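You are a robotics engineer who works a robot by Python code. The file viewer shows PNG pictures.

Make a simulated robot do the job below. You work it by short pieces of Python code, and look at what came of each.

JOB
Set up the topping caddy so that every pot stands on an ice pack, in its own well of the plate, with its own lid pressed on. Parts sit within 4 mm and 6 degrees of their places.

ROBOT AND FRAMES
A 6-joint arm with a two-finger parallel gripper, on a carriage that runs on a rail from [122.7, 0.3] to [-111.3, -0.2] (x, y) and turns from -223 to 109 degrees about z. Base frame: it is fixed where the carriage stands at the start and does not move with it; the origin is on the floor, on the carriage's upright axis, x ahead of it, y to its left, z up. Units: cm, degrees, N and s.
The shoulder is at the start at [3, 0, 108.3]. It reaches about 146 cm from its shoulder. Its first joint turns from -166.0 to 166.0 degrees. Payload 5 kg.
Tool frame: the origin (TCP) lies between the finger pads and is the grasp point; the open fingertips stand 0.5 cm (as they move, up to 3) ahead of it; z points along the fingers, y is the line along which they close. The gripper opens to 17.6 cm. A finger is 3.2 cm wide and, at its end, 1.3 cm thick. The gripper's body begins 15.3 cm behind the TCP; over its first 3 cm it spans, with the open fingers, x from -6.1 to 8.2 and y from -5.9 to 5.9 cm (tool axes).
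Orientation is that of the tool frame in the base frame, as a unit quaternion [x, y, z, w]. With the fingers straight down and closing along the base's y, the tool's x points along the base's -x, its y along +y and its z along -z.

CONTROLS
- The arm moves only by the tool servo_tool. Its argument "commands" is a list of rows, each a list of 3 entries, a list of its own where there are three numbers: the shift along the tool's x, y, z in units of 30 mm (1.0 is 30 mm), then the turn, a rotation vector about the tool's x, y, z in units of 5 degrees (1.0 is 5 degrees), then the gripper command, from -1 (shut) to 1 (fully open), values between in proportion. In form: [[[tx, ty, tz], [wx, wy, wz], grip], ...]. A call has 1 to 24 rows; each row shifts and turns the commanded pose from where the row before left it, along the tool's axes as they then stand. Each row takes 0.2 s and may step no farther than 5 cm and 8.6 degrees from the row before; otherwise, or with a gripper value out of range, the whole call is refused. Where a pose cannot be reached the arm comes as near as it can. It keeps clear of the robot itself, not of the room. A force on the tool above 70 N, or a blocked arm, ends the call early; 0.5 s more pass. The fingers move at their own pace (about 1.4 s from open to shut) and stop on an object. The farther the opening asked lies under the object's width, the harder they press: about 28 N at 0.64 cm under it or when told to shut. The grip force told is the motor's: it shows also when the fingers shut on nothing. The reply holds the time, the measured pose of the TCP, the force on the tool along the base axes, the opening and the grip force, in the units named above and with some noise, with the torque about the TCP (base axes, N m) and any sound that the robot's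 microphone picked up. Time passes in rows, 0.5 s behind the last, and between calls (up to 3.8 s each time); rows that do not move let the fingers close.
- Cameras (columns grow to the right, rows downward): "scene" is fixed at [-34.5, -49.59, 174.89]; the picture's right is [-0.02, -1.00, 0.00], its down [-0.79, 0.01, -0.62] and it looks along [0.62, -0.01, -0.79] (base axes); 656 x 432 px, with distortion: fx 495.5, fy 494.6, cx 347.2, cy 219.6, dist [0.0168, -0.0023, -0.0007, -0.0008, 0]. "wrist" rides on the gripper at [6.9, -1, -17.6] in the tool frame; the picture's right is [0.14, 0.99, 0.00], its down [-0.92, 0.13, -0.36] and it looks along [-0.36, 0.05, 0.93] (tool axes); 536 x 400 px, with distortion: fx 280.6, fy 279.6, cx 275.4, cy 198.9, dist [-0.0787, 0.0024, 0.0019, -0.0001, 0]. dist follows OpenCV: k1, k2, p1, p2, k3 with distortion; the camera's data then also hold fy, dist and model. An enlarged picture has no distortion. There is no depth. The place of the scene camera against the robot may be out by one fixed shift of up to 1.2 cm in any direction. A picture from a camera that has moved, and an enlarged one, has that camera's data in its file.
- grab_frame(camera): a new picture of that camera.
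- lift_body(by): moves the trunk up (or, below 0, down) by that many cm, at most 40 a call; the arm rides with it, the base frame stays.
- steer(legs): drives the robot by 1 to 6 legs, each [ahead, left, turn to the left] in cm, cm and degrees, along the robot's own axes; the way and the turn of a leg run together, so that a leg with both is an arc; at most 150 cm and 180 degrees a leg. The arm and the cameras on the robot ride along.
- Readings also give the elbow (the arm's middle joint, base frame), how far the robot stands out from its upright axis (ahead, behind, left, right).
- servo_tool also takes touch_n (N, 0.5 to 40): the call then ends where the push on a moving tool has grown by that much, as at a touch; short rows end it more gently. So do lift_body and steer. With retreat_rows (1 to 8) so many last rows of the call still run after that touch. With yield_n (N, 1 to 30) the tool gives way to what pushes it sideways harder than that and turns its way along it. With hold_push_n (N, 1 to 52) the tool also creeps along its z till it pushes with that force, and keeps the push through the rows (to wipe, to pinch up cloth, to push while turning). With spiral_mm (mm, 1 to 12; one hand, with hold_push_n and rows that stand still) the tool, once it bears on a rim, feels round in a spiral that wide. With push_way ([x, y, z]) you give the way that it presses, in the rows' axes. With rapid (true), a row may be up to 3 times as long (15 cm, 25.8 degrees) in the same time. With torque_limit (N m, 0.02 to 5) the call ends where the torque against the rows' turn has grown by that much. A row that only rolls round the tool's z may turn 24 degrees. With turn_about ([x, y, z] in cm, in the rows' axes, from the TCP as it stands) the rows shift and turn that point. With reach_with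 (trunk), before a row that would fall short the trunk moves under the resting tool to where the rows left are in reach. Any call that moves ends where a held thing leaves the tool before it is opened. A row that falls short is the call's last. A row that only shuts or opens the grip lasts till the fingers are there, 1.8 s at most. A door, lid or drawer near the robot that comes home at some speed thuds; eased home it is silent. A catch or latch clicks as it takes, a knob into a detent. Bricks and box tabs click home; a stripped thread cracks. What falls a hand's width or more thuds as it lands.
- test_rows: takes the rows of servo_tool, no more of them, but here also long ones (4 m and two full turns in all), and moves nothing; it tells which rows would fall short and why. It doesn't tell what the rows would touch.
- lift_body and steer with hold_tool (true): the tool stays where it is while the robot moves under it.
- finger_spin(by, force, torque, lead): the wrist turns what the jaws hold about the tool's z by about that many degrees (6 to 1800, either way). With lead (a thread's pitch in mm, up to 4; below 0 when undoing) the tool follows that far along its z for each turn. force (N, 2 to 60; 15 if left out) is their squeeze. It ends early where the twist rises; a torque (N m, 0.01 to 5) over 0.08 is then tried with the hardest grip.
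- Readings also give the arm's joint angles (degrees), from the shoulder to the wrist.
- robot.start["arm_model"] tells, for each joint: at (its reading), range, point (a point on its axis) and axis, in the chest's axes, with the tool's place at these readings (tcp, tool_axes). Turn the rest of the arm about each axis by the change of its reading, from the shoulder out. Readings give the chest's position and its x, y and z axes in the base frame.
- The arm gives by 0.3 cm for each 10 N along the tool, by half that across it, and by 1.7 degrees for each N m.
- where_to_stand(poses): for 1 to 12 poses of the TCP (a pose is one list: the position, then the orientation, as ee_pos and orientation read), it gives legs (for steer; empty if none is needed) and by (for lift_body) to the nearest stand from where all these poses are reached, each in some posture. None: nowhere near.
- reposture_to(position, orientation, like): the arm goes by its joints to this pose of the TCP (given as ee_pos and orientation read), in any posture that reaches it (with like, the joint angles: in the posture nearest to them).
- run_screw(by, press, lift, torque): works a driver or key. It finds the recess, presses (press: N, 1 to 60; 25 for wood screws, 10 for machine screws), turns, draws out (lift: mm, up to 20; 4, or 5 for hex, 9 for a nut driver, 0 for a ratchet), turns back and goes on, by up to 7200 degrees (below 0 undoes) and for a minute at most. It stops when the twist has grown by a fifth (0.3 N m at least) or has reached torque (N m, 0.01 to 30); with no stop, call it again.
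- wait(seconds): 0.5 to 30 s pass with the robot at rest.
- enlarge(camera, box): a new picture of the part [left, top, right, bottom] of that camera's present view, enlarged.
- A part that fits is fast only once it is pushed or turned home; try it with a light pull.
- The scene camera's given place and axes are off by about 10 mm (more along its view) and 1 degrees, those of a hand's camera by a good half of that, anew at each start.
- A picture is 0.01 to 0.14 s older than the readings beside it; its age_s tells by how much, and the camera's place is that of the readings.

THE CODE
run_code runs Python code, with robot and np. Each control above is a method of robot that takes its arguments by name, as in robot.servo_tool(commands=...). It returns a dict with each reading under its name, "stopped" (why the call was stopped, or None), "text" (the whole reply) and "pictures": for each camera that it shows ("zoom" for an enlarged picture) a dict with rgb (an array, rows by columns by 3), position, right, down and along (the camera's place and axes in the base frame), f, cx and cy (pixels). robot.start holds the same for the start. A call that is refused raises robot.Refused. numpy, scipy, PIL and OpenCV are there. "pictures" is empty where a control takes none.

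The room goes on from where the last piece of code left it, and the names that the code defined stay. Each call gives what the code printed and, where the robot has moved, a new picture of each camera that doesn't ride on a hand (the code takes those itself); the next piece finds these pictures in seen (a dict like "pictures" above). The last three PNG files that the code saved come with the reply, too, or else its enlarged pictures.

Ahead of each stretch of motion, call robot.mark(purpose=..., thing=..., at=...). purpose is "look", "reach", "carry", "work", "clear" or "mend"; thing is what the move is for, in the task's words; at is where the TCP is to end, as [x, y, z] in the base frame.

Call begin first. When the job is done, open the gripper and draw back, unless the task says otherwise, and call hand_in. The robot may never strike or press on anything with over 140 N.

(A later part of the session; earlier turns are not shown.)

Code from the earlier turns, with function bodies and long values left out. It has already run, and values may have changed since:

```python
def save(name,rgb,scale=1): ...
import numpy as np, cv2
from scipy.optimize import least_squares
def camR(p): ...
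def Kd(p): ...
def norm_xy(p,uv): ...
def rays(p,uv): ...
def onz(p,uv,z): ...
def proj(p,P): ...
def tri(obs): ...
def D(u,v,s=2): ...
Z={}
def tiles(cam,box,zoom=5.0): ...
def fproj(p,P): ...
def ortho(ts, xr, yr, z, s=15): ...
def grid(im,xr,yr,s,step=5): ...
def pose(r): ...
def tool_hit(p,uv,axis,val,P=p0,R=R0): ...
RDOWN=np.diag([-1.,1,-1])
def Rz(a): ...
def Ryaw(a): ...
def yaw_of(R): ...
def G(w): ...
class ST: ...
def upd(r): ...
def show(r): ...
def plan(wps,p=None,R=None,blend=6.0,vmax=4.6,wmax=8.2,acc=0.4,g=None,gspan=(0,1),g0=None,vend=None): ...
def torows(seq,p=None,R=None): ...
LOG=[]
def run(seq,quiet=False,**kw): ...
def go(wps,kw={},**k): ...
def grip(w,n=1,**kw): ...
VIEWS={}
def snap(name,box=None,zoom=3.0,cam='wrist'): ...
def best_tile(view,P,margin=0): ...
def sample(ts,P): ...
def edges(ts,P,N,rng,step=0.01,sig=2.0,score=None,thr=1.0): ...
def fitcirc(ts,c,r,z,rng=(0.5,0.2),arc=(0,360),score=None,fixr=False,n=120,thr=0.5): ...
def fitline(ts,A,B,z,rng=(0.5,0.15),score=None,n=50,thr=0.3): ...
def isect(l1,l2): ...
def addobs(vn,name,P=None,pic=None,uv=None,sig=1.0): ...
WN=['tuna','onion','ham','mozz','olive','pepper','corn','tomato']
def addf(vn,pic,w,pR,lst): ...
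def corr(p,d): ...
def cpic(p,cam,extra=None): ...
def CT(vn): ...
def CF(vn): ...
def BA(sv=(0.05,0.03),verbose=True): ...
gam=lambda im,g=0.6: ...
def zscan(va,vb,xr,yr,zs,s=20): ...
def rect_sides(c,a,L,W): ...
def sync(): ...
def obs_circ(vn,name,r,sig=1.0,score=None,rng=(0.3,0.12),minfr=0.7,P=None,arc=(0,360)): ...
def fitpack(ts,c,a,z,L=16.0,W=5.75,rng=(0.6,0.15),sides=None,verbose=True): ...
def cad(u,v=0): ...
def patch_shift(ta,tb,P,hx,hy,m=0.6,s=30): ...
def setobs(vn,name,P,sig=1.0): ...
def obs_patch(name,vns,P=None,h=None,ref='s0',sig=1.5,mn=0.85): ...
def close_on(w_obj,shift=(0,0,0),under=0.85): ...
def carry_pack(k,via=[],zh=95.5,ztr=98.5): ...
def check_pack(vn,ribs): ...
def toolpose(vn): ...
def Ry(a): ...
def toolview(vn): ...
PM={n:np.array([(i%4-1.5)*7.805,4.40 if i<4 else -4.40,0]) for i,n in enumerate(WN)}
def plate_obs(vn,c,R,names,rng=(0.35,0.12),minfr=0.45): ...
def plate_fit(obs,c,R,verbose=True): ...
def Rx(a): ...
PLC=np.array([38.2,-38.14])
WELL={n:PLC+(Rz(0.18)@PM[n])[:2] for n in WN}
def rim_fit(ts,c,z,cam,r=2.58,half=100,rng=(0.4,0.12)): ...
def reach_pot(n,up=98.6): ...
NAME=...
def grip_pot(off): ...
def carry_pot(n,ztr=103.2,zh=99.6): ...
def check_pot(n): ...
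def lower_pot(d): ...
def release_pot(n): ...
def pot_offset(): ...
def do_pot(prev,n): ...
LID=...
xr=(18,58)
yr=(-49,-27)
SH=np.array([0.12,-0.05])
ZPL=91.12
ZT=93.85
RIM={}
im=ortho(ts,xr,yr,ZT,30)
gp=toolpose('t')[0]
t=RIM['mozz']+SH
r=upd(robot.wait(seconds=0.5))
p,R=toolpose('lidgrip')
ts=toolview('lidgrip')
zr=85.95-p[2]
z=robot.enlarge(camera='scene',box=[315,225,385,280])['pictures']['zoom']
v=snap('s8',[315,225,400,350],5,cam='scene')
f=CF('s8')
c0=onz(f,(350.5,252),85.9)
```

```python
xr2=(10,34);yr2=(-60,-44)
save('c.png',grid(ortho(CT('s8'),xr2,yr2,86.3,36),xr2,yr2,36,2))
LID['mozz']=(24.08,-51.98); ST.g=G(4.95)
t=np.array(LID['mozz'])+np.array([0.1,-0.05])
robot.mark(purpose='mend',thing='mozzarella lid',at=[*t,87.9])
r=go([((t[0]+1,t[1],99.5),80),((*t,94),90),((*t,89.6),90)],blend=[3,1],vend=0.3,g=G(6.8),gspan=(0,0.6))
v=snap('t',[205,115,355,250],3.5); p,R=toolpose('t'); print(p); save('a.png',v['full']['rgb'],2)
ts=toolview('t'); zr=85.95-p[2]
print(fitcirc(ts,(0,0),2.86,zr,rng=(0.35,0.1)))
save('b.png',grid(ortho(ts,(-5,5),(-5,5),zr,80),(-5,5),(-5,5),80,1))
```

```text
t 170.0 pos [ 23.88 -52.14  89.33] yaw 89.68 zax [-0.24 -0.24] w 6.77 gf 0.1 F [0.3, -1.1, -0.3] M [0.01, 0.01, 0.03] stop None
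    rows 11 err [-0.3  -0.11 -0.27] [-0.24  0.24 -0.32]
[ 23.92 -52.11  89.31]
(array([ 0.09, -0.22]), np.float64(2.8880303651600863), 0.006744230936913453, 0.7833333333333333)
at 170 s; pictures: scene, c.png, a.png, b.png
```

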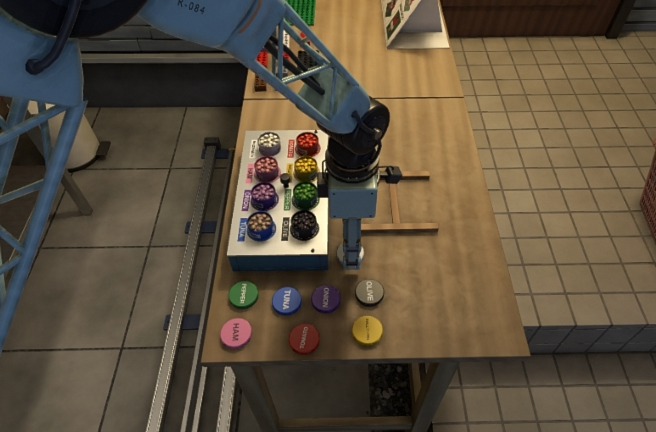

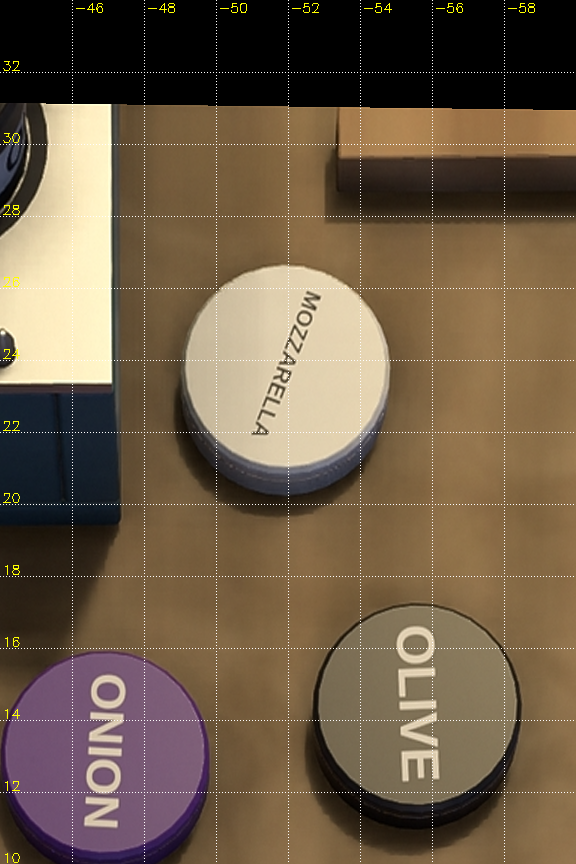

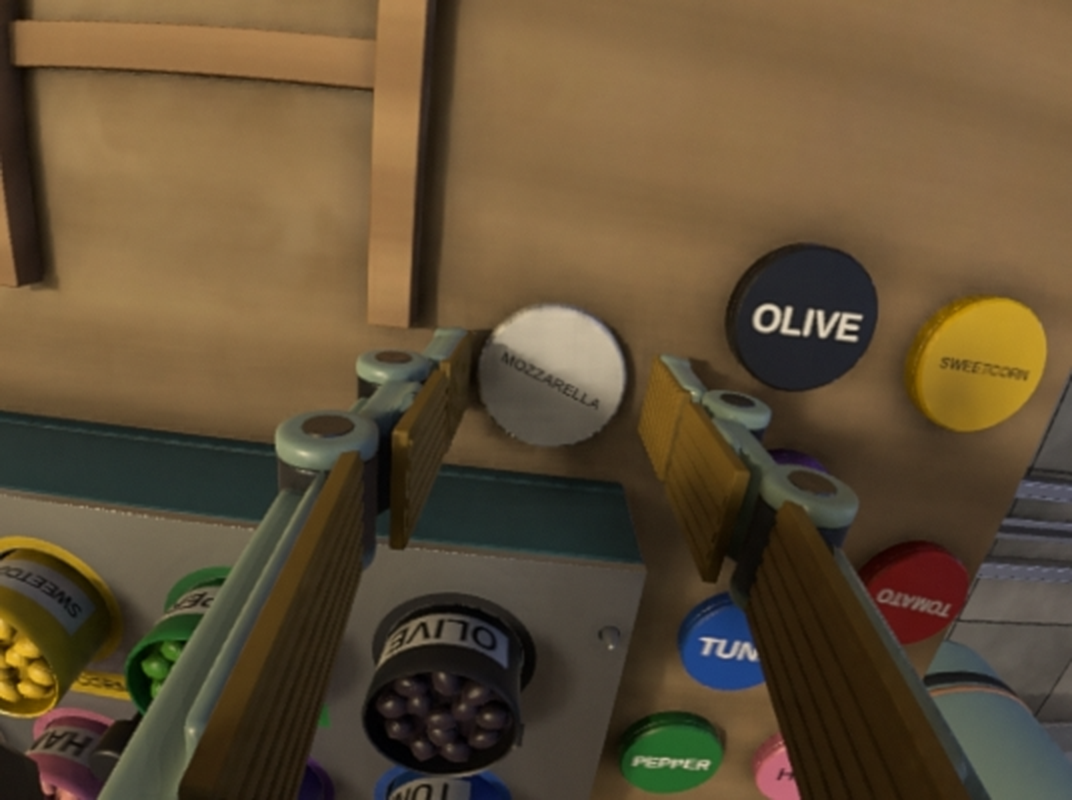

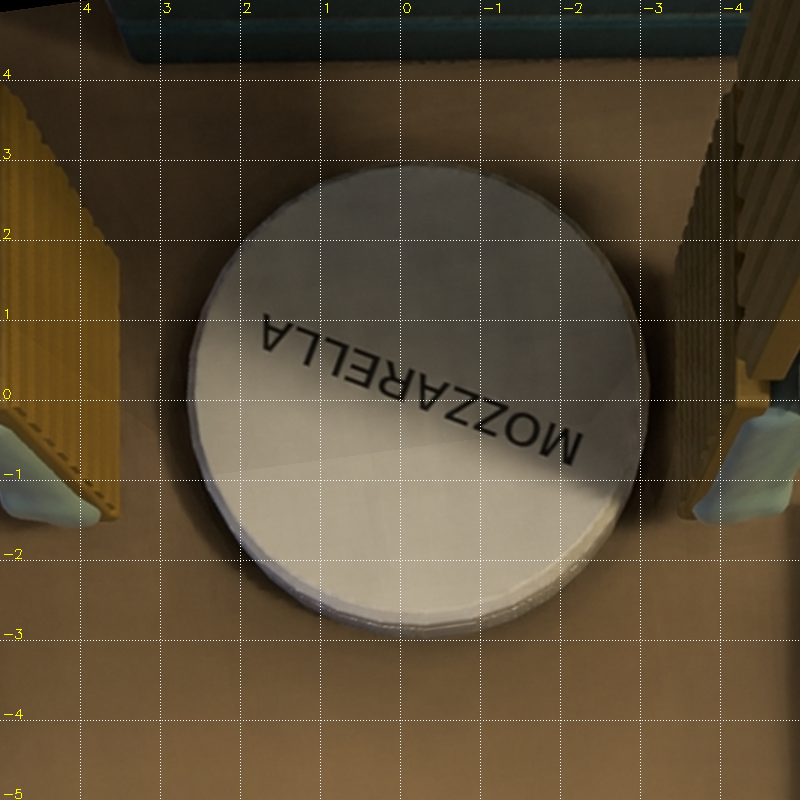

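```python
ST.cp=(ST.p+toolpose('t')[0])/2; ST.cR=ST.R.copy()
t=ST.cp[:2]+np.array([0.2,0.12])
r=go([((*t,89.0),90),((*t,87.5),90)],kw=dict(touch_n=3),vmax=0.35,acc=1,blend=0.1)
v=snap('t',[205,115,355,250],3.5); p,R=toolpose('t'); print(p); save('a.png',v['full']['rgb'],2)
ts=toolview('t')
for zr in(-1.7,-2.0): print(zr,fitcirc(ts,(0,0),2.79,zr,rng=(0.25,0.06),arc=(100,260)),fitcirc(ts,(0,0),2.86,zr,rng=(0.3,0.1)))
save('b.png',grid(ortho(ts,(-5,5),(-5,5),-1.95,80),(-5,5),(-5,5),80,1))
z=robot.enlarge(camera='scene',box=[320,228,385,280])['pictures']['zoom']; save('c.png',gam(z['rgb'],0.7),2)
```

```text
t 171.9 pos [ 24.22 -52.06  87.97] yaw 90.16 zax [-0.16 -0.32] w 6.77 gf 0.0 F [-0.8, 0.4, 0.1] M [0.02, 0.0, -0.02] stop stopped in row 6: the force on the tool changed by as much as was asked; the commanded pose now lies on the row's line, as far along as the tool got
    rows 6 err [ 0.12 -0.06  0.  ] [-0.32  0.16  0.16]
[ 24.02 -52.24  87.85]
-1.7 (array([-0.04,  0.01]), np.float64(2.8656101583345075), 0.00557301657428777, 0.9916666666666667) (array([-0.06,  0.01]), np.float64(2.853036011216442), 0.008540493089203016, 0.7666666666666667)
-2.0 (array([0.07, 0.03]), np.float64(2.910817463432111), 0.005466898105407125, 0.9916666666666667) (array([0.06, 0.03]), np.float64(2.8980166999815093), 0.007922524860751512, 0.7833333333333333)
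at 172 s; pictures: scene, a.png, b.png, c.png
```

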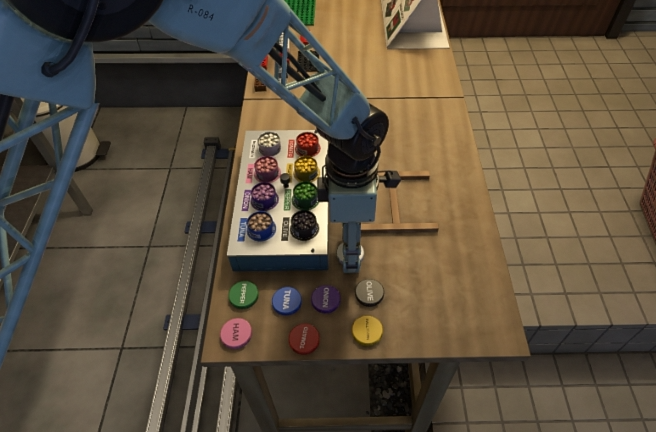

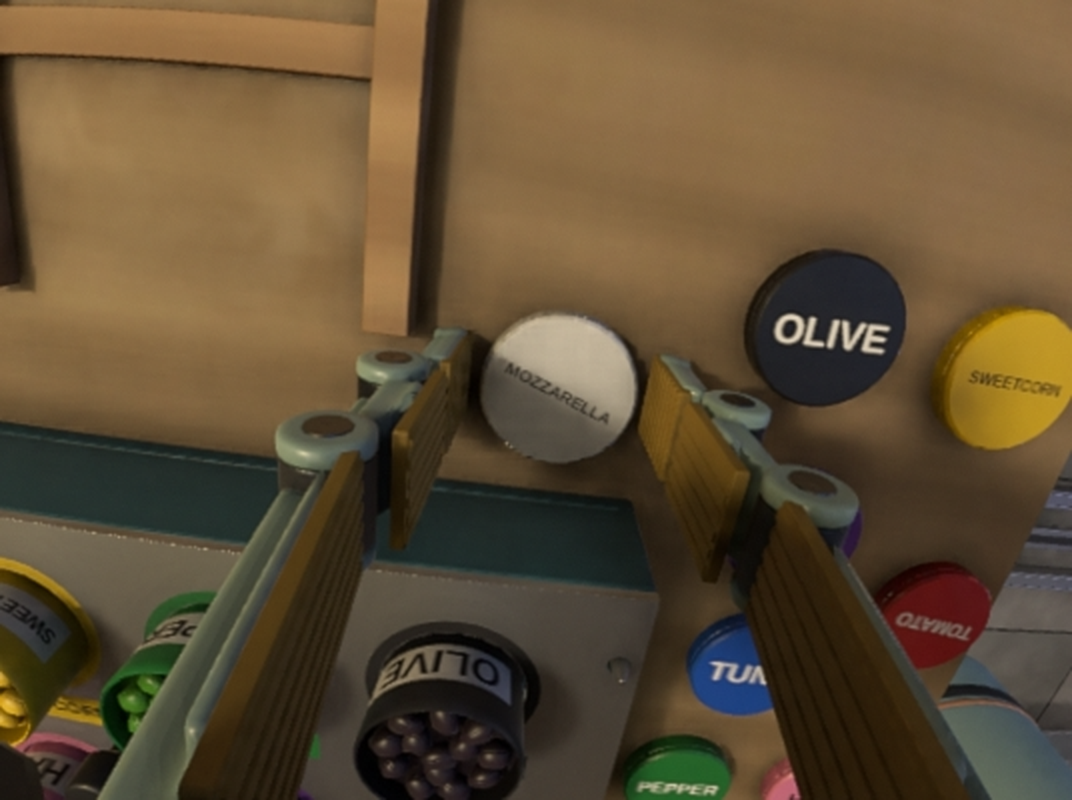

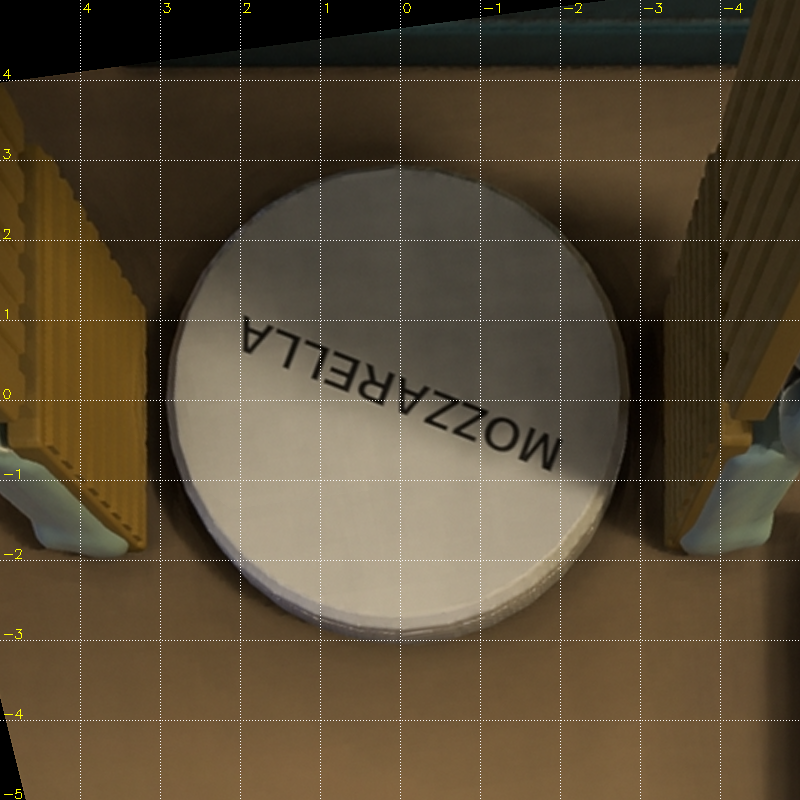

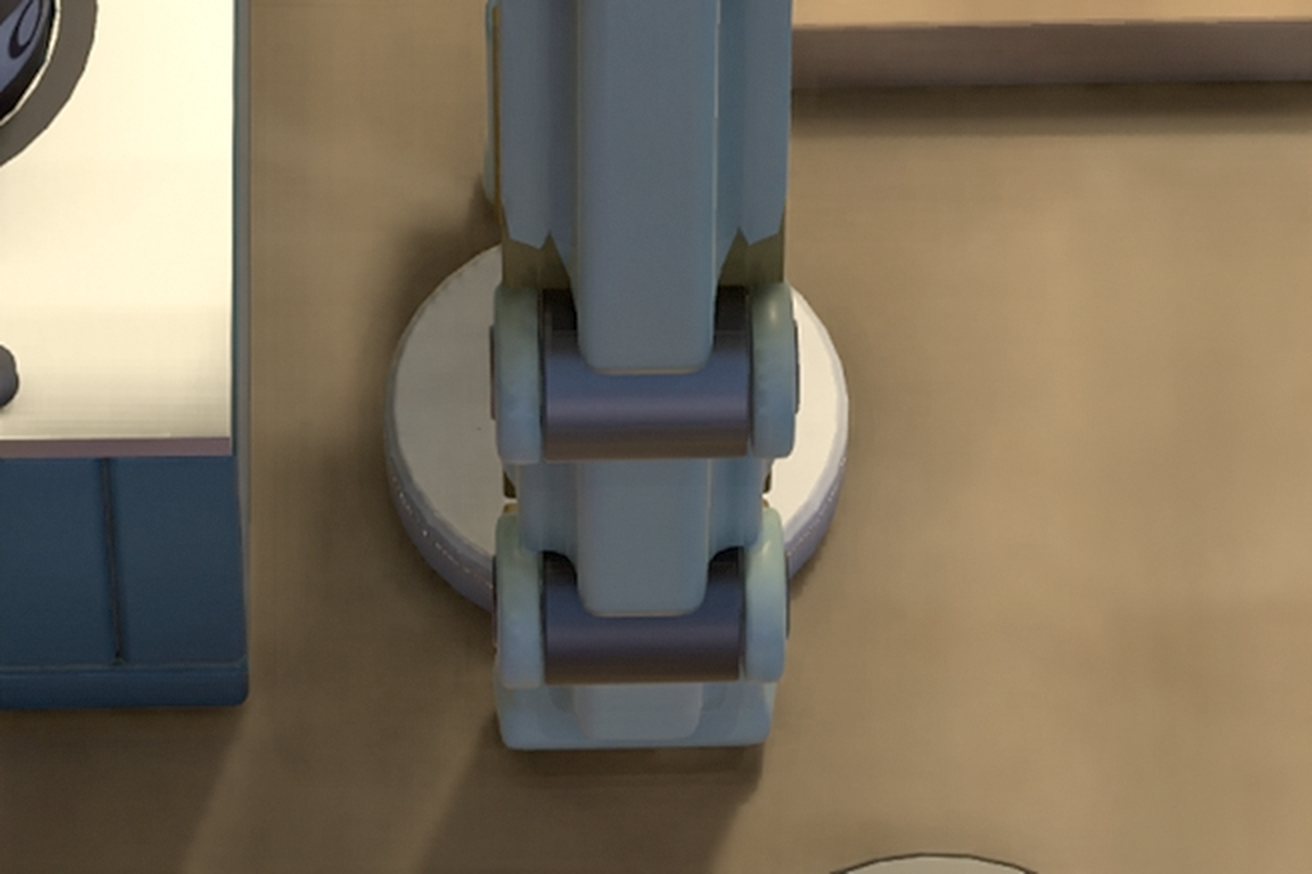

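```python
def lid_in_hand(name='t',ref=None,box=[222,135,337,245]):
    v=snap(name,box,3.6); ts=toolview(name)
    c,rr,e,fr=fitcirc(ts,(0,0),2.88,-2.0,rng=(0.25,0.08),arc=(-75,75))
    c2,r2,e2,f2=fitcirc(ts,(0,0),2.88,-2.0,rng=(0.25,0.08))
    print('lid in hand far arc',c,round(rr,3),round(fr,2),'all',c2,round(r2,3),round(f2,2))
    return ts
def lid_move(ta,tb,z=-2.0):
    """similarity + shear between two looks at the lid's top, by its lettering"""
    g=lambda ts:(lambda a:cv2.GaussianBlur(a,(0,0),1.5)-cv2.GaussianBlur(a,(0,0),8))(ortho(ts,(-3.2,3.2),(-3.2,3.2),z,50).astype(np.float32).mean(2))
    A,B=g(ta),g(tb); m=np.zeros(A.shape,np.uint8); cv2.circle(m,(160,160),128,255,-1)
    try:
        cc,W=cv2.findTransformECC(A,B,np.eye(2,3,dtype=np.float32),cv2.MOTION_AFFINE,(3,200,1e-6),m,1)
        d=(W[:,:2]@[160,160]+W[:,2]-160)/50; print('ecc %.3f'%cc,'shift x,y',-d[::-1],'W',np.round(W[:,:2],4).tolist(),'sunk ~%.2f'%(-d[1]*-1*19.6/7.3))
    except Exception as e: print('ecc failed')
r=grip(5.42)
ta=lid_in_hand('la')
r=go([((*ST.cp[:2],89.6),None)],vmax=1,acc=0.5)
tb=lid_in_hand('lb'); lid_move(ta,tb)
r=upd(robot.wait(seconds=1.0)); show(r)
tc=lid_in_hand('lc'); lid_move(ta,tc)
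save('a.png',np.hstack([grid(ortho(q,(-4,4),(-4,4),-2.0,70),(-4,4),(-4,4),70,1) for q in(ta,tb,tc)]))
```

```text
t 172.7 pos [ 24.22 -52.05  88.01] yaw 90.16 zax [-0.32  0.16] w 5.82 gf 13.8 F [-0.2, -0.6, -1.0] M [-0.01, -0.01, -0.01] stop None
    mean force: [-0.08, 0.23, 0.74]
    rows 1 err [ 0.12 -0.05  0.04] [0.16 0.32 0.16]
lid in hand far arc [-0.06 -0.  ] 2.971 0.94 all [ 0.06 -0.01] 2.891 0.72
t 173.7 pos [ 24.16 -52.    89.63] yaw 90.16 zax [-0.24  0.08] w 5.82 gf 13.2 F [-0.6, 0.0, -1.1] M [-0.03, 0.02, 0.0] stop None
    rows 3 err [0.06 0.   0.03] [0.08 0.24 0.16]
lid in hand far arc [0.04 0.04] 2.86 0.85 all [-0.06  0.01] 2.955 0.76
ecc 0.988 shift x,y [-0. -0.] W [[0.9998000264167786, 0.0010000000474974513], [-0.0006000000284984708, 1.0008000135421753]] sunk ~0.00
t 174.7 pos [ 24.12 -52.    89.64] yaw 90.16 zax [-0.24  0.08] w 5.82 gf 12.9 F [-0.4, -0.4, 0.0] M [0.01, -0.02, 0.0] stop None
    mean force: [0.31, -0.25, 0.01]
lid in hand far arc [-0.04  0.01] 2.936 0.92 all [-0.06  0.  ] 2.956 0.78
ecc 0.988 shift x,y [ 0. -0.] W [[0.9994000196456909, 0.0019000000320374966], [-0.000699999975040555, 1.0011999607086182]] sunk ~-0.00
at 175 s; pictures: scene, a.png
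```

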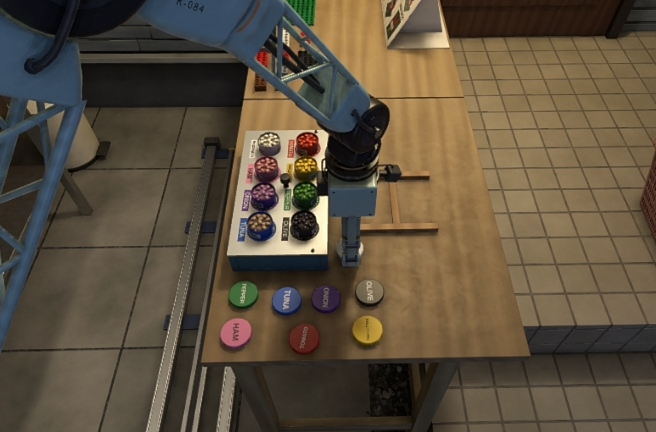

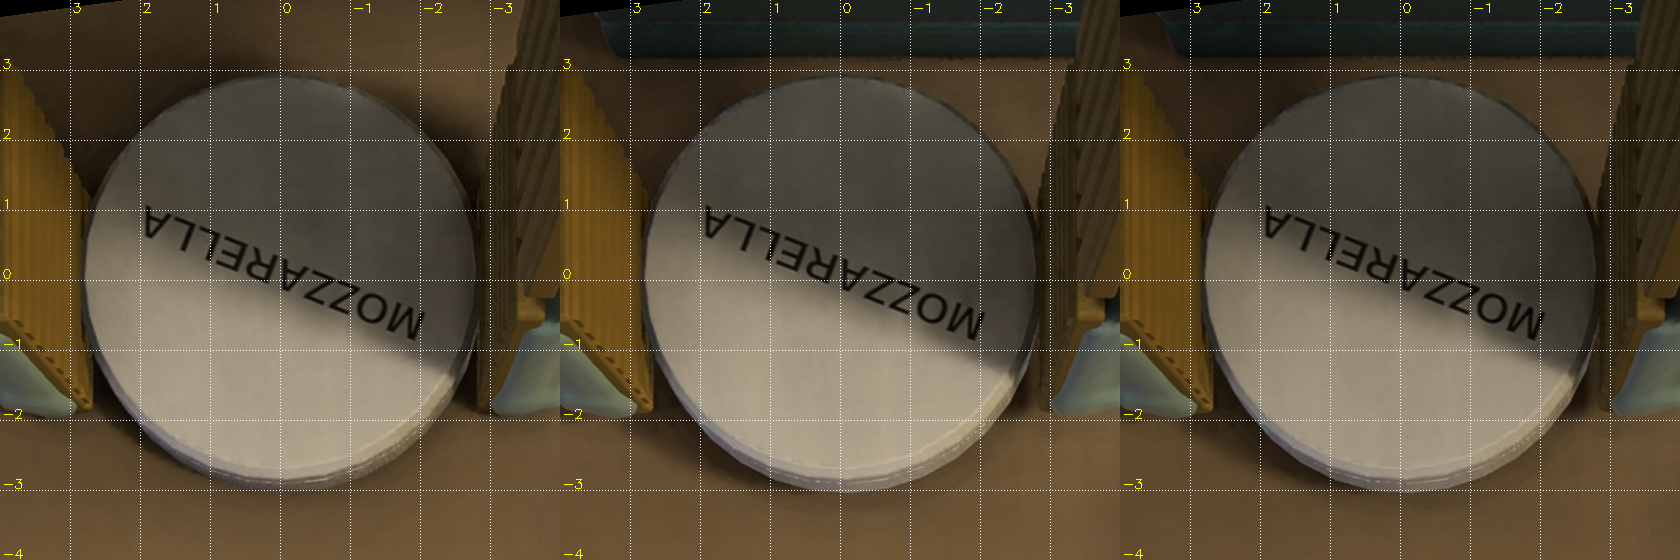

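```python
LAB={n:PLC+np.array([-0.02,0.04])+(Rz(0.18)@(PM[n]+np.array([0,3.95,0])))[:2] for n in WN}
def world_shift(vn,verbose=True):
    """where the plate's labels are seen in this wrist view against the scene reference -> dx,dy,dz of the seen world"""
    ts=CT(vn); f=CF(vn); A=[];b=[];used=[]
    for n in WN:
        for off in(-1.4,0,1.4):
            P=np.r_[LAB[n]+[off,0],ZPL]
            if best_tile({'tiles':ts},P)[1]<25: continue
            d,c=patch_shift(CT('s7'),ts,P,1.4 if off==0 else 1.7,0.8,m=0.5)
            if c>0.85:
                s=(P[:2]-f['position'][:2])/(f['position'][2]-ZPL)
                A+=[[1,0,s[0]],[0,1,s[1]]]; b+=list(d); used.append((n,off,np.round(d,2).tolist(),round(c,2)))
    if not A: print('no labels'); return None
    A=np.array(A+[[0,0,0.15]]);b=np.array(b+[0]); x=least_squares(lambda x:A@x-b,np.zeros(3),loss='soft_l1',f_scale=0.02).x
    if verbose: print('  labels',[(u[0],u[2]) for u in used],'-> shift',x,'res %.3f'%np.abs(A@x-b)[:-1].max())
    return x
def carry_lid(n,zh=98.2,ztr=100.0):
    c=ST.cp.copy(); t=RIM[n]+SH; a=yaw_of(ST.cR); d=(t-c[:2])/np.linalg.norm(t-c[:2])
    robot.mark(purpose='carry',thing=NAME[n]+' lid',at=[*t,96.2])
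    r=go([((*c[:2],ztr),a*0.9),((*(t-1.0*d),ztr+0.2),a*0.01),((*t,zh),0)],blend=[2.6,1.2],vend=0.22,acc=0.3,vmax=4.0)
    assert not r['stopped']
    r=upd(robot.wait(seconds=0.5)); show(r)
def check_lid(n,ref=None,c_in=(0.05,0)):
    v=snap('h',[110,0,440,330],2.6); p,R=toolpose('h'); save('a.png',v['full']['rgb'],2)
    if ref is not None: lid_move(ref,toolview('h'))
    x=world_shift('h'); lid=p+R@RDOWN@np.r_[c_in,-3.0]
    d=RIM[n]+x[:2]-lid[:2]; print('tool',p,np.degrees(R[:2,2]),'lid bottom',lid,'gap %.2f'%(lid[2]-ZT-x[2]),'correction',d)
    uv=proj(CF('s7'),np.r_[RIM[n],95.0]); z=robot.enlarge(camera='scene',box=[int(uv[0]-33),int(uv[1]-22),int(uv[0]+33),int(uv[1]+22)])['pictures']['zoom']; Z['lz']=z
    save('b.png',gam(z['rgb'],0.8),1.7)
    return d,x
carry_lid('mozz'); d,x=check_lid('mozz',ta)
```

```text
t 178.6 pos [ 50.09 -33.59  98.25] yaw 0.34 zax [-0.11  0.11] w 5.82 gf 12.6 F [0.0, -0.2, -0.6] M [-0.02, 0.0, -0.03] stop None
    rows 17 err [-0.03  0.19  0.05] [0.11 0.11 0.34]
t 179.1 pos [ 50.07 -33.59  98.26] yaw 0.34 zax [-0.11  0.11] w 5.82 gf 12.5 F [0.5, 0.1, 0.0] M [-0.01, 0.03, 0.0] stop None
    mean force: [-0.24, -0.57, 0.19]
ecc 0.915 shift x,y [ 0. -0.] W [[1.003999948501587, -0.008100000210106373], [0.003599999938160181, 0.9902999997138977]] sunk ~-0.01
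  labels [('ham', [0.21, -0.26]), ('ham', [0.2, -0.27]), ('ham', [0.2, -0.27]), ('tomato', [0.19, -0.26])] -> shift [ 0.2  -0.26 -0.03] res 0.006
tool [ 50.23 -33.7   98.26] [-0.05  0.25] lid bottom [ 50.27 -33.69  95.26] gap 1.44 correction [-0.08 -0.31]
at 179 s; pictures: scene, a.png, b.png
```

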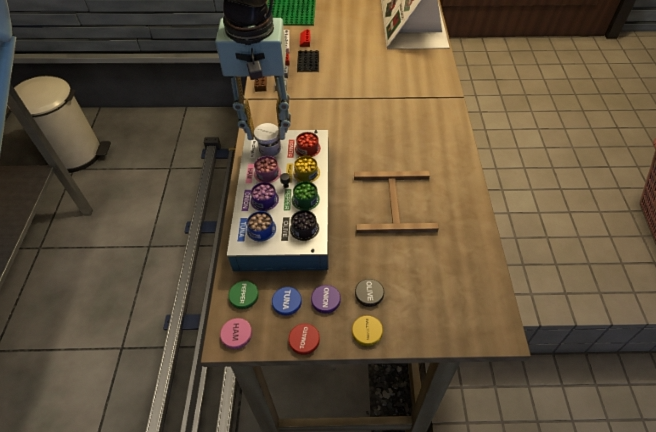

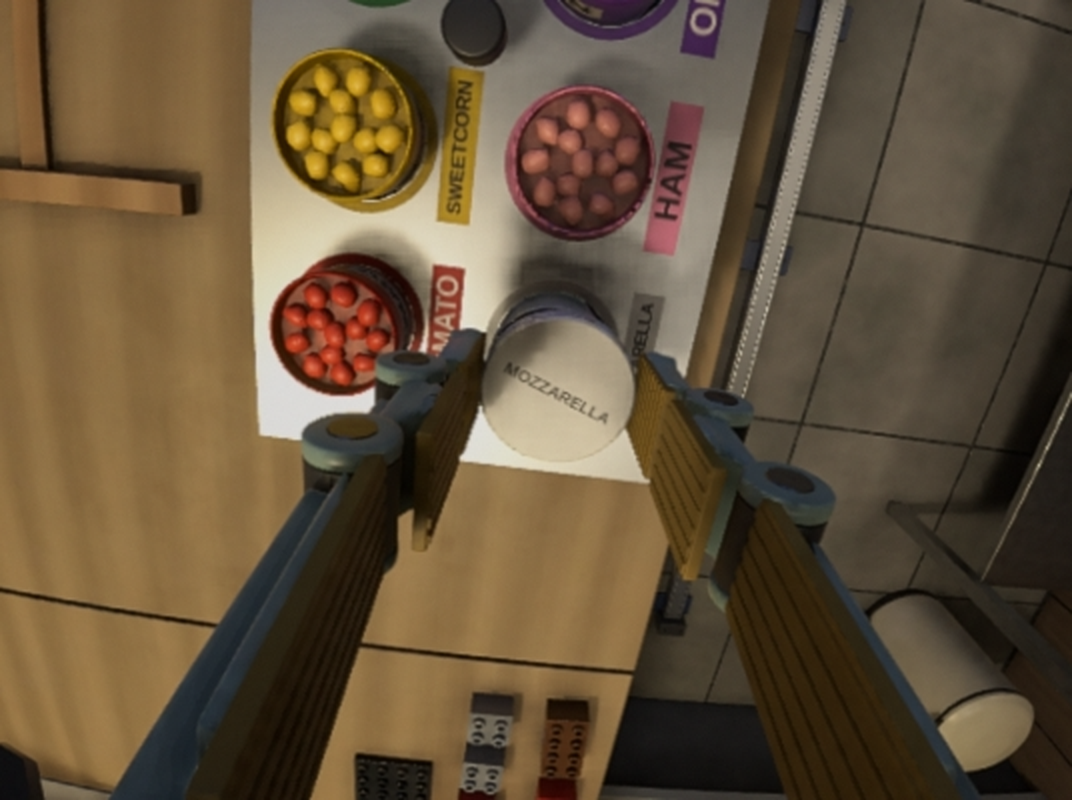

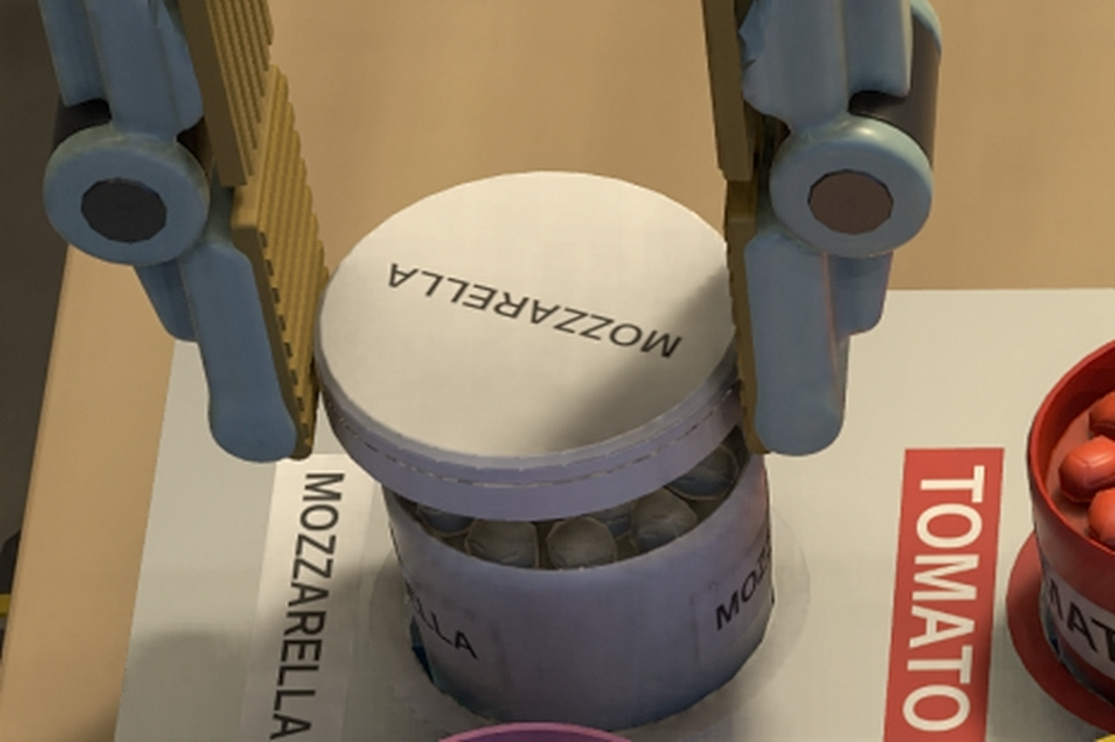

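```python
def scene_lid(n,ztop):
    ts=[cpic(Z['lz'],'scene')]
    c,rr,e,fr=fitcirc(ts,RIM[n],2.82,ztop,rng=(0.5,0.15,0.08)); print('scene: lid top vs rim',c-RIM[n],round(rr,3),round(fr,2)); return c
c=scene_lid('mozz',98.26+0.03-1.95)
for n in('ham','corn','tomato'):
    f=CF('h'); print(n,rim_fit(CT('h'),RIM[n]+x[:2],ZT+x[2],f['position'],r=2.6,half=110,rng=(0.12,0.06))[0]-RIM[n]-x[:2])
```

```text
scene: lid top vs rim [0.03 0.27] 2.782 0.88
ham [0.03 0.02]
corn [0.03 0.04]
tomato [-0.13 -0.03]
at 179 s; pictures: none, as the robot has not moved
```

```python
t=ST.cp[:2]+np.array([-0.06,-0.27])
r=go([((*t,97.6),0),((*t,97.15),0)],vmax=0.6,acc=0.5,blend=0.2)
d,x=check_lid('mozz'); c=scene_lid('mozz',toolpose('h')[0][2]-x[2]-1.95)
```

```text
t 180.1 pos [ 50.18 -34.01  97.14] yaw 0.34 zax [-0.11  0.11] w 5.82 gf 13.5 F [-0.4, 0.2, 0.3] M [0.02, 0.02, 0.03] stop None
    rows 3 err [ 0.12  0.04 -0.01] [0.11 0.11 0.34]
  labels [('ham', [0.2, -0.11]), ('ham', [0.2, -0.11]), ('ham', [0.19, -0.12]), ('tomato', [0.12, -0.04])] -> shift [ 0.18 -0.07 -0.2 ] res 0.015
tool [ 50.22 -33.83  97.06] [-0.14  0.13] lid bottom [ 50.26 -33.83  94.06] gap 0.40 correction [-0.08  0.03]
scene: lid top vs rim [ 0.05 -0.06] 2.786 0.89
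at 180 s; pictures: scene, a.png, b.png
```

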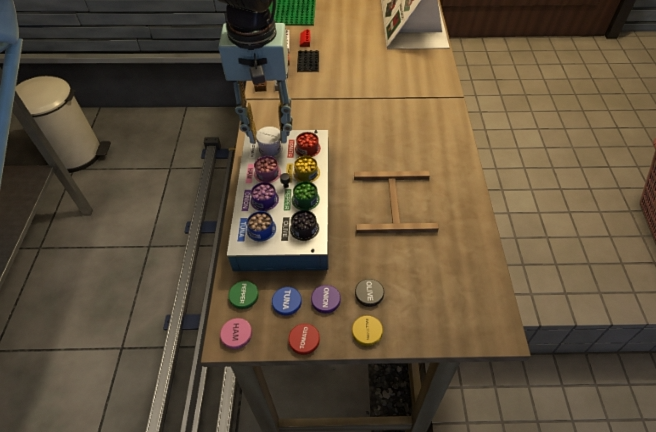

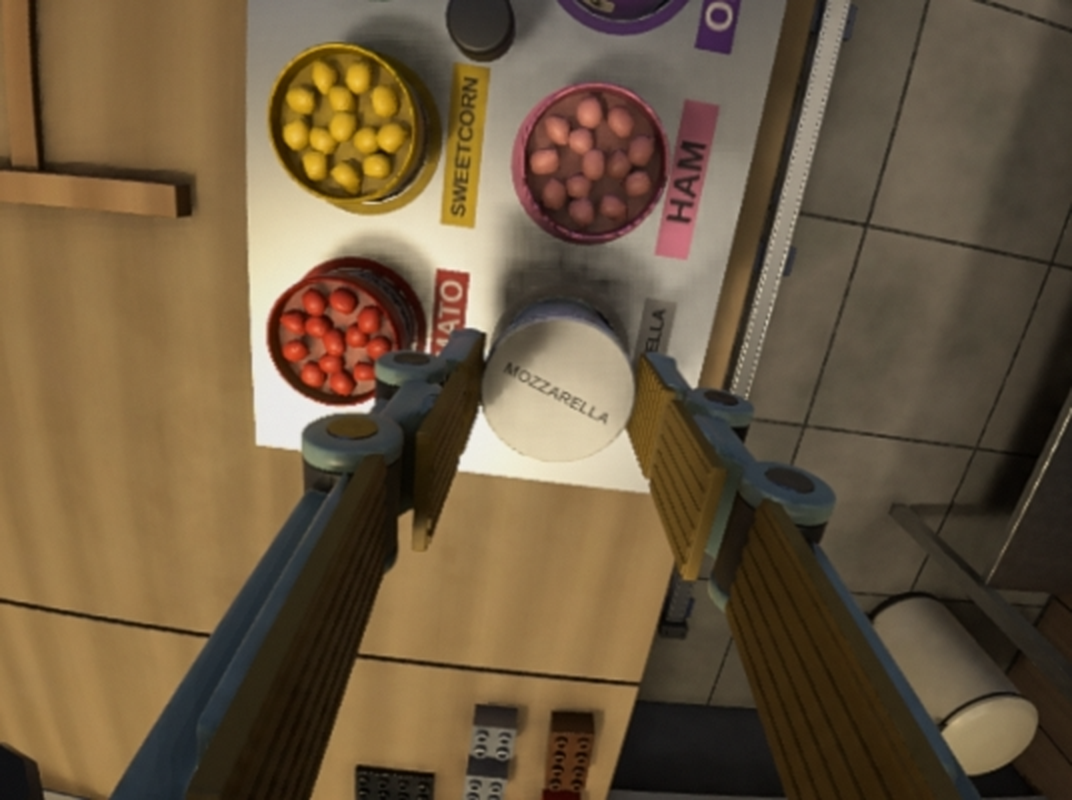

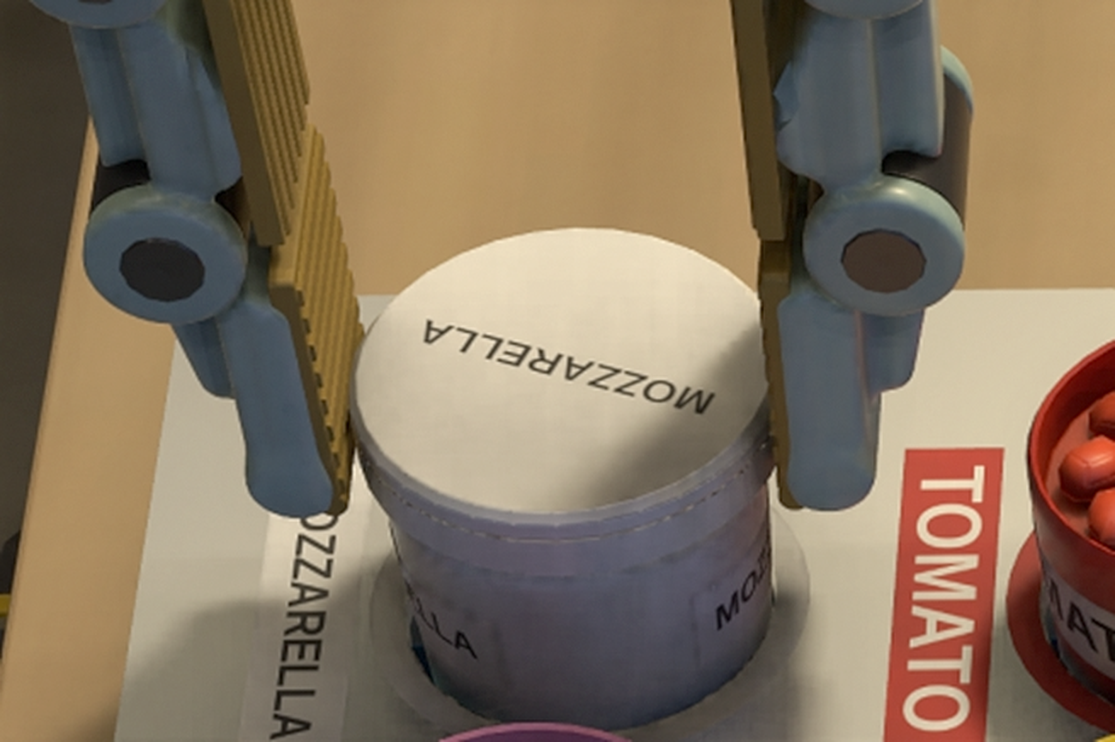

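```python
t=ST.cp[:2]+np.array([-0.05,0.03])
robot.mark(purpose='work',thing='mozzarella lid',at=[*t,96.1])
r=go([((*t,96.9),0),((*t,95.7),0)],kw=dict(touch_n=6),vmax=0.2,acc=1,blend=0.05)
d,x=check_lid('mozz',ta)
```

```text
t 181.9 pos [ 49.97 -33.81  96.55] yaw 0.34 zax [-0.11  0.11] w 5.82 gf 13.0 F [-0.3, 1.0, 1.4] M [0.0, 0.02, 0.0] stop stopped in row 7: the force on the tool changed by as much as was asked; the commanded pose now lies on the row's line, as far along as the tool got
    heard: snap
    rows 8 err [-0.04  0.21  0.  ] [0.11 0.11 0.34]
ecc 0.901 shift x,y [ 0.02 -0.  ] W [[1.0068999528884888, 0.002099999925121665], [-0.004800000227987766, 0.991599977016449]] sunk ~-0.06
  labels [('ham', [0.22, -0.12]), ('ham', [0.22, -0.12]), ('ham', [0.21, -0.13])] -> shift [ 0.22 -0.12 -0.02] res 0.003
tool [ 50.05 -33.78  96.41] [-0.16  0.17] lid bottom [ 50.09 -33.77  93.41] gap -0.42 correction [ 0.12 -0.08]
at 182 s; pictures: scene, a.png, b.png
```

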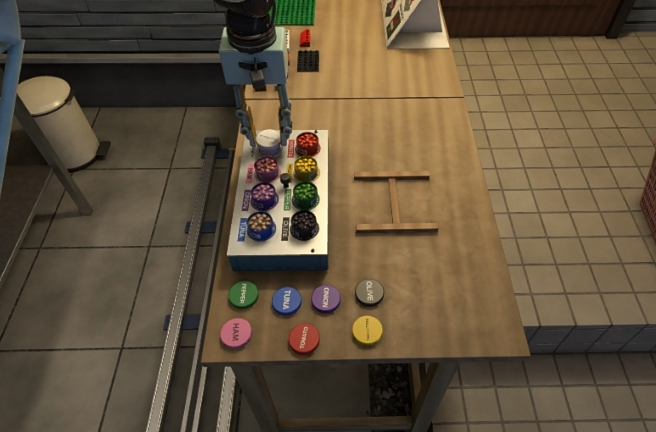

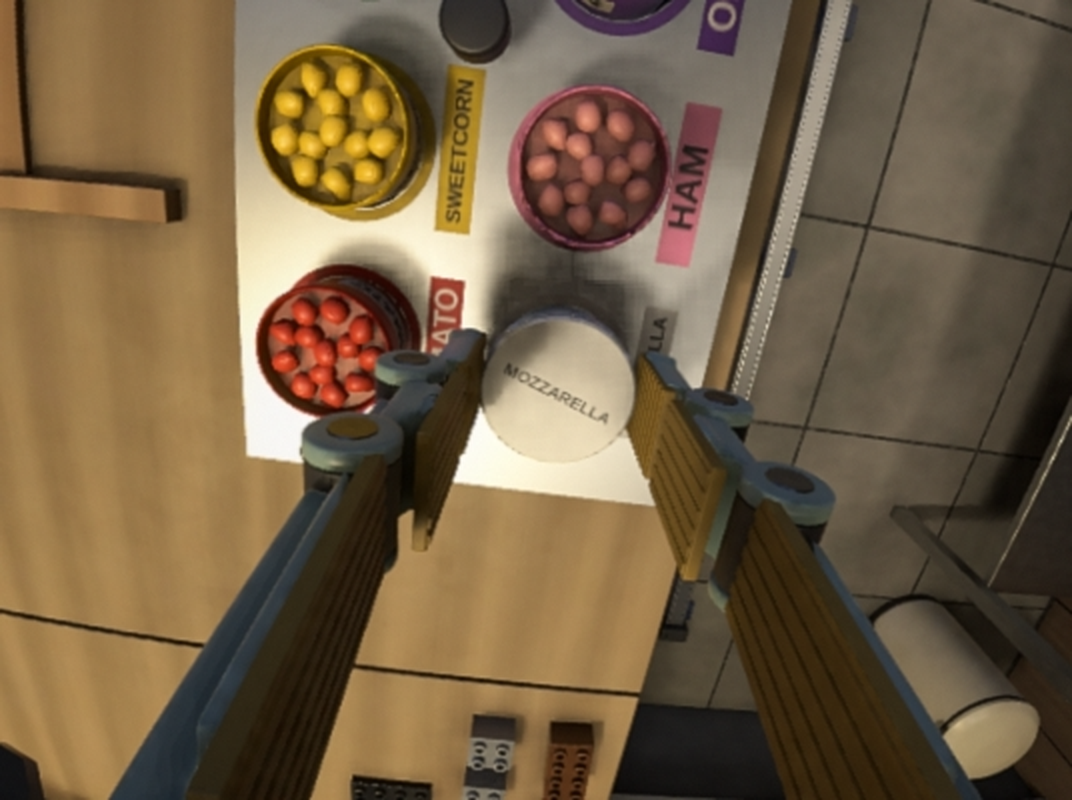

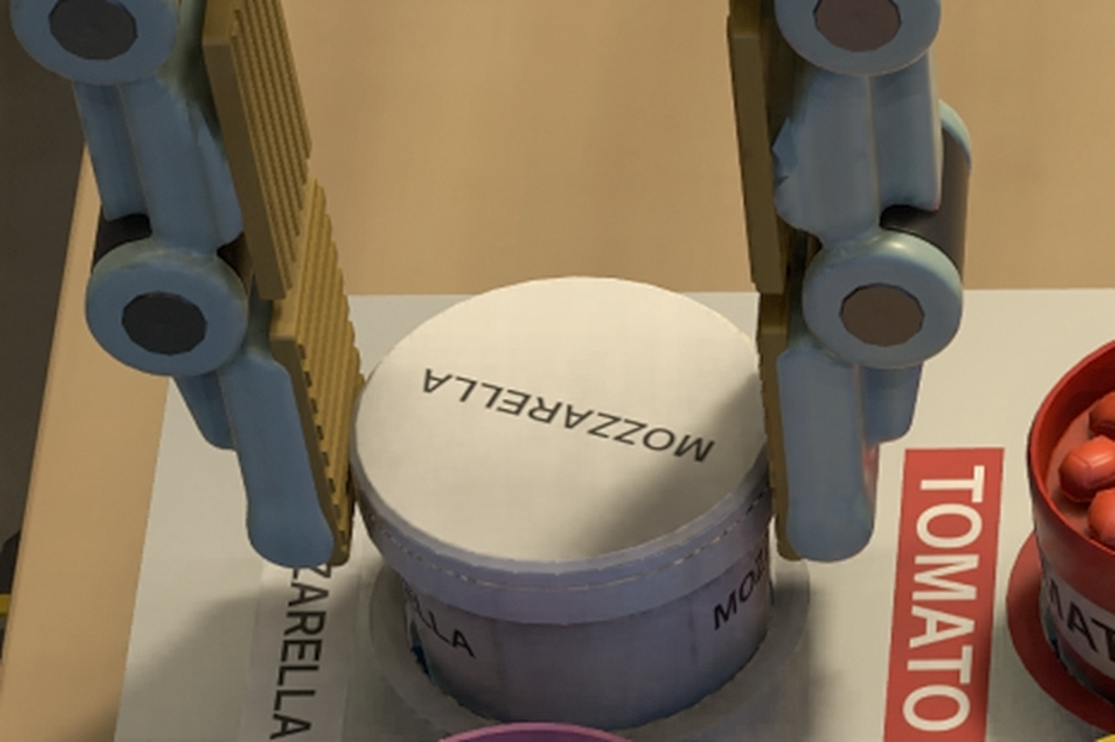

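```python
def lid_height(n,verbose=True):
    """height of the lid's top if it is centred on the recorded rim (scene camera)"""
    uv=proj(CF('s7'),np.r_[RIM[n],95.0]); z=robot.enlarge(camera='scene',box=[int(uv[0]-33),int(uv[1]-22),int(uv[0]+33),int(uv[1]+22)])['pictures']['zoom']; Z['lz']=z
    q=cpic(z,'scene'); c,rr,e,fr=fitcirc([q],RIM[n],2.8,94.4,rng=(0.5,0.15,0.08)); s=(RIM[n][0]-q['position'][0])/(q['position'][2]-94.4)
    h=94.4+(c[0]-RIM[n][0])/s
    if verbose: print('lid top z %.2f'%h,'dy %.2f'%(c[1]-RIM[n][1]),round(rr,2),round(fr,2))
    return h
lid_height('mozz'); zl0=Z['lz']
r=go([((*ST.cp[:2],ST.cp[2]-0.45),0)],vmax=0.2,acc=1)
lid_height('mozz'); d,x=check_lid('mozz',ta)
save('c.png',np.hstack([gam(zl0['rgb'],0.7),gam(Z['lz']['rgb'],0.7)]),1.3)
```

```text
lid top z 94.47 dy 0.06 2.79 0.88
t 182.7 pos [ 50.11 -33.87  96.43] yaw 0.57 zax [-0.    0.23] w 5.82 gf 12.8 F [-1.7, 1.9, 9.4] M [0.11, -0.03, 0.0] stop None
    rows 3 err [0.1  0.15 0.33] [0.23 0.   0.57]
lid top z 94.53 dy 0.00 2.79 0.89
ecc 0.916 shift x,y [0.02 0.  ] W [[1.0062999725341797, 0.003599999938160181], [-0.005499999970197678, 0.9934999942779541]] sunk ~-0.06
  labels [('ham', [0.04, -0.15]), ('ham', [0.03, -0.16]), ('ham', [0.03, -0.16])] -> shift [ 0.03 -0.15 -0.01] res 0.003
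tool [ 49.95 -33.89  96.43] [-0.11  0.33] lid bottom [ 49.99 -33.87  93.43] gap -0.41 correction [ 0.04 -0.02]
at 183 s; pictures: scene, a.png, b.png, c.png
```

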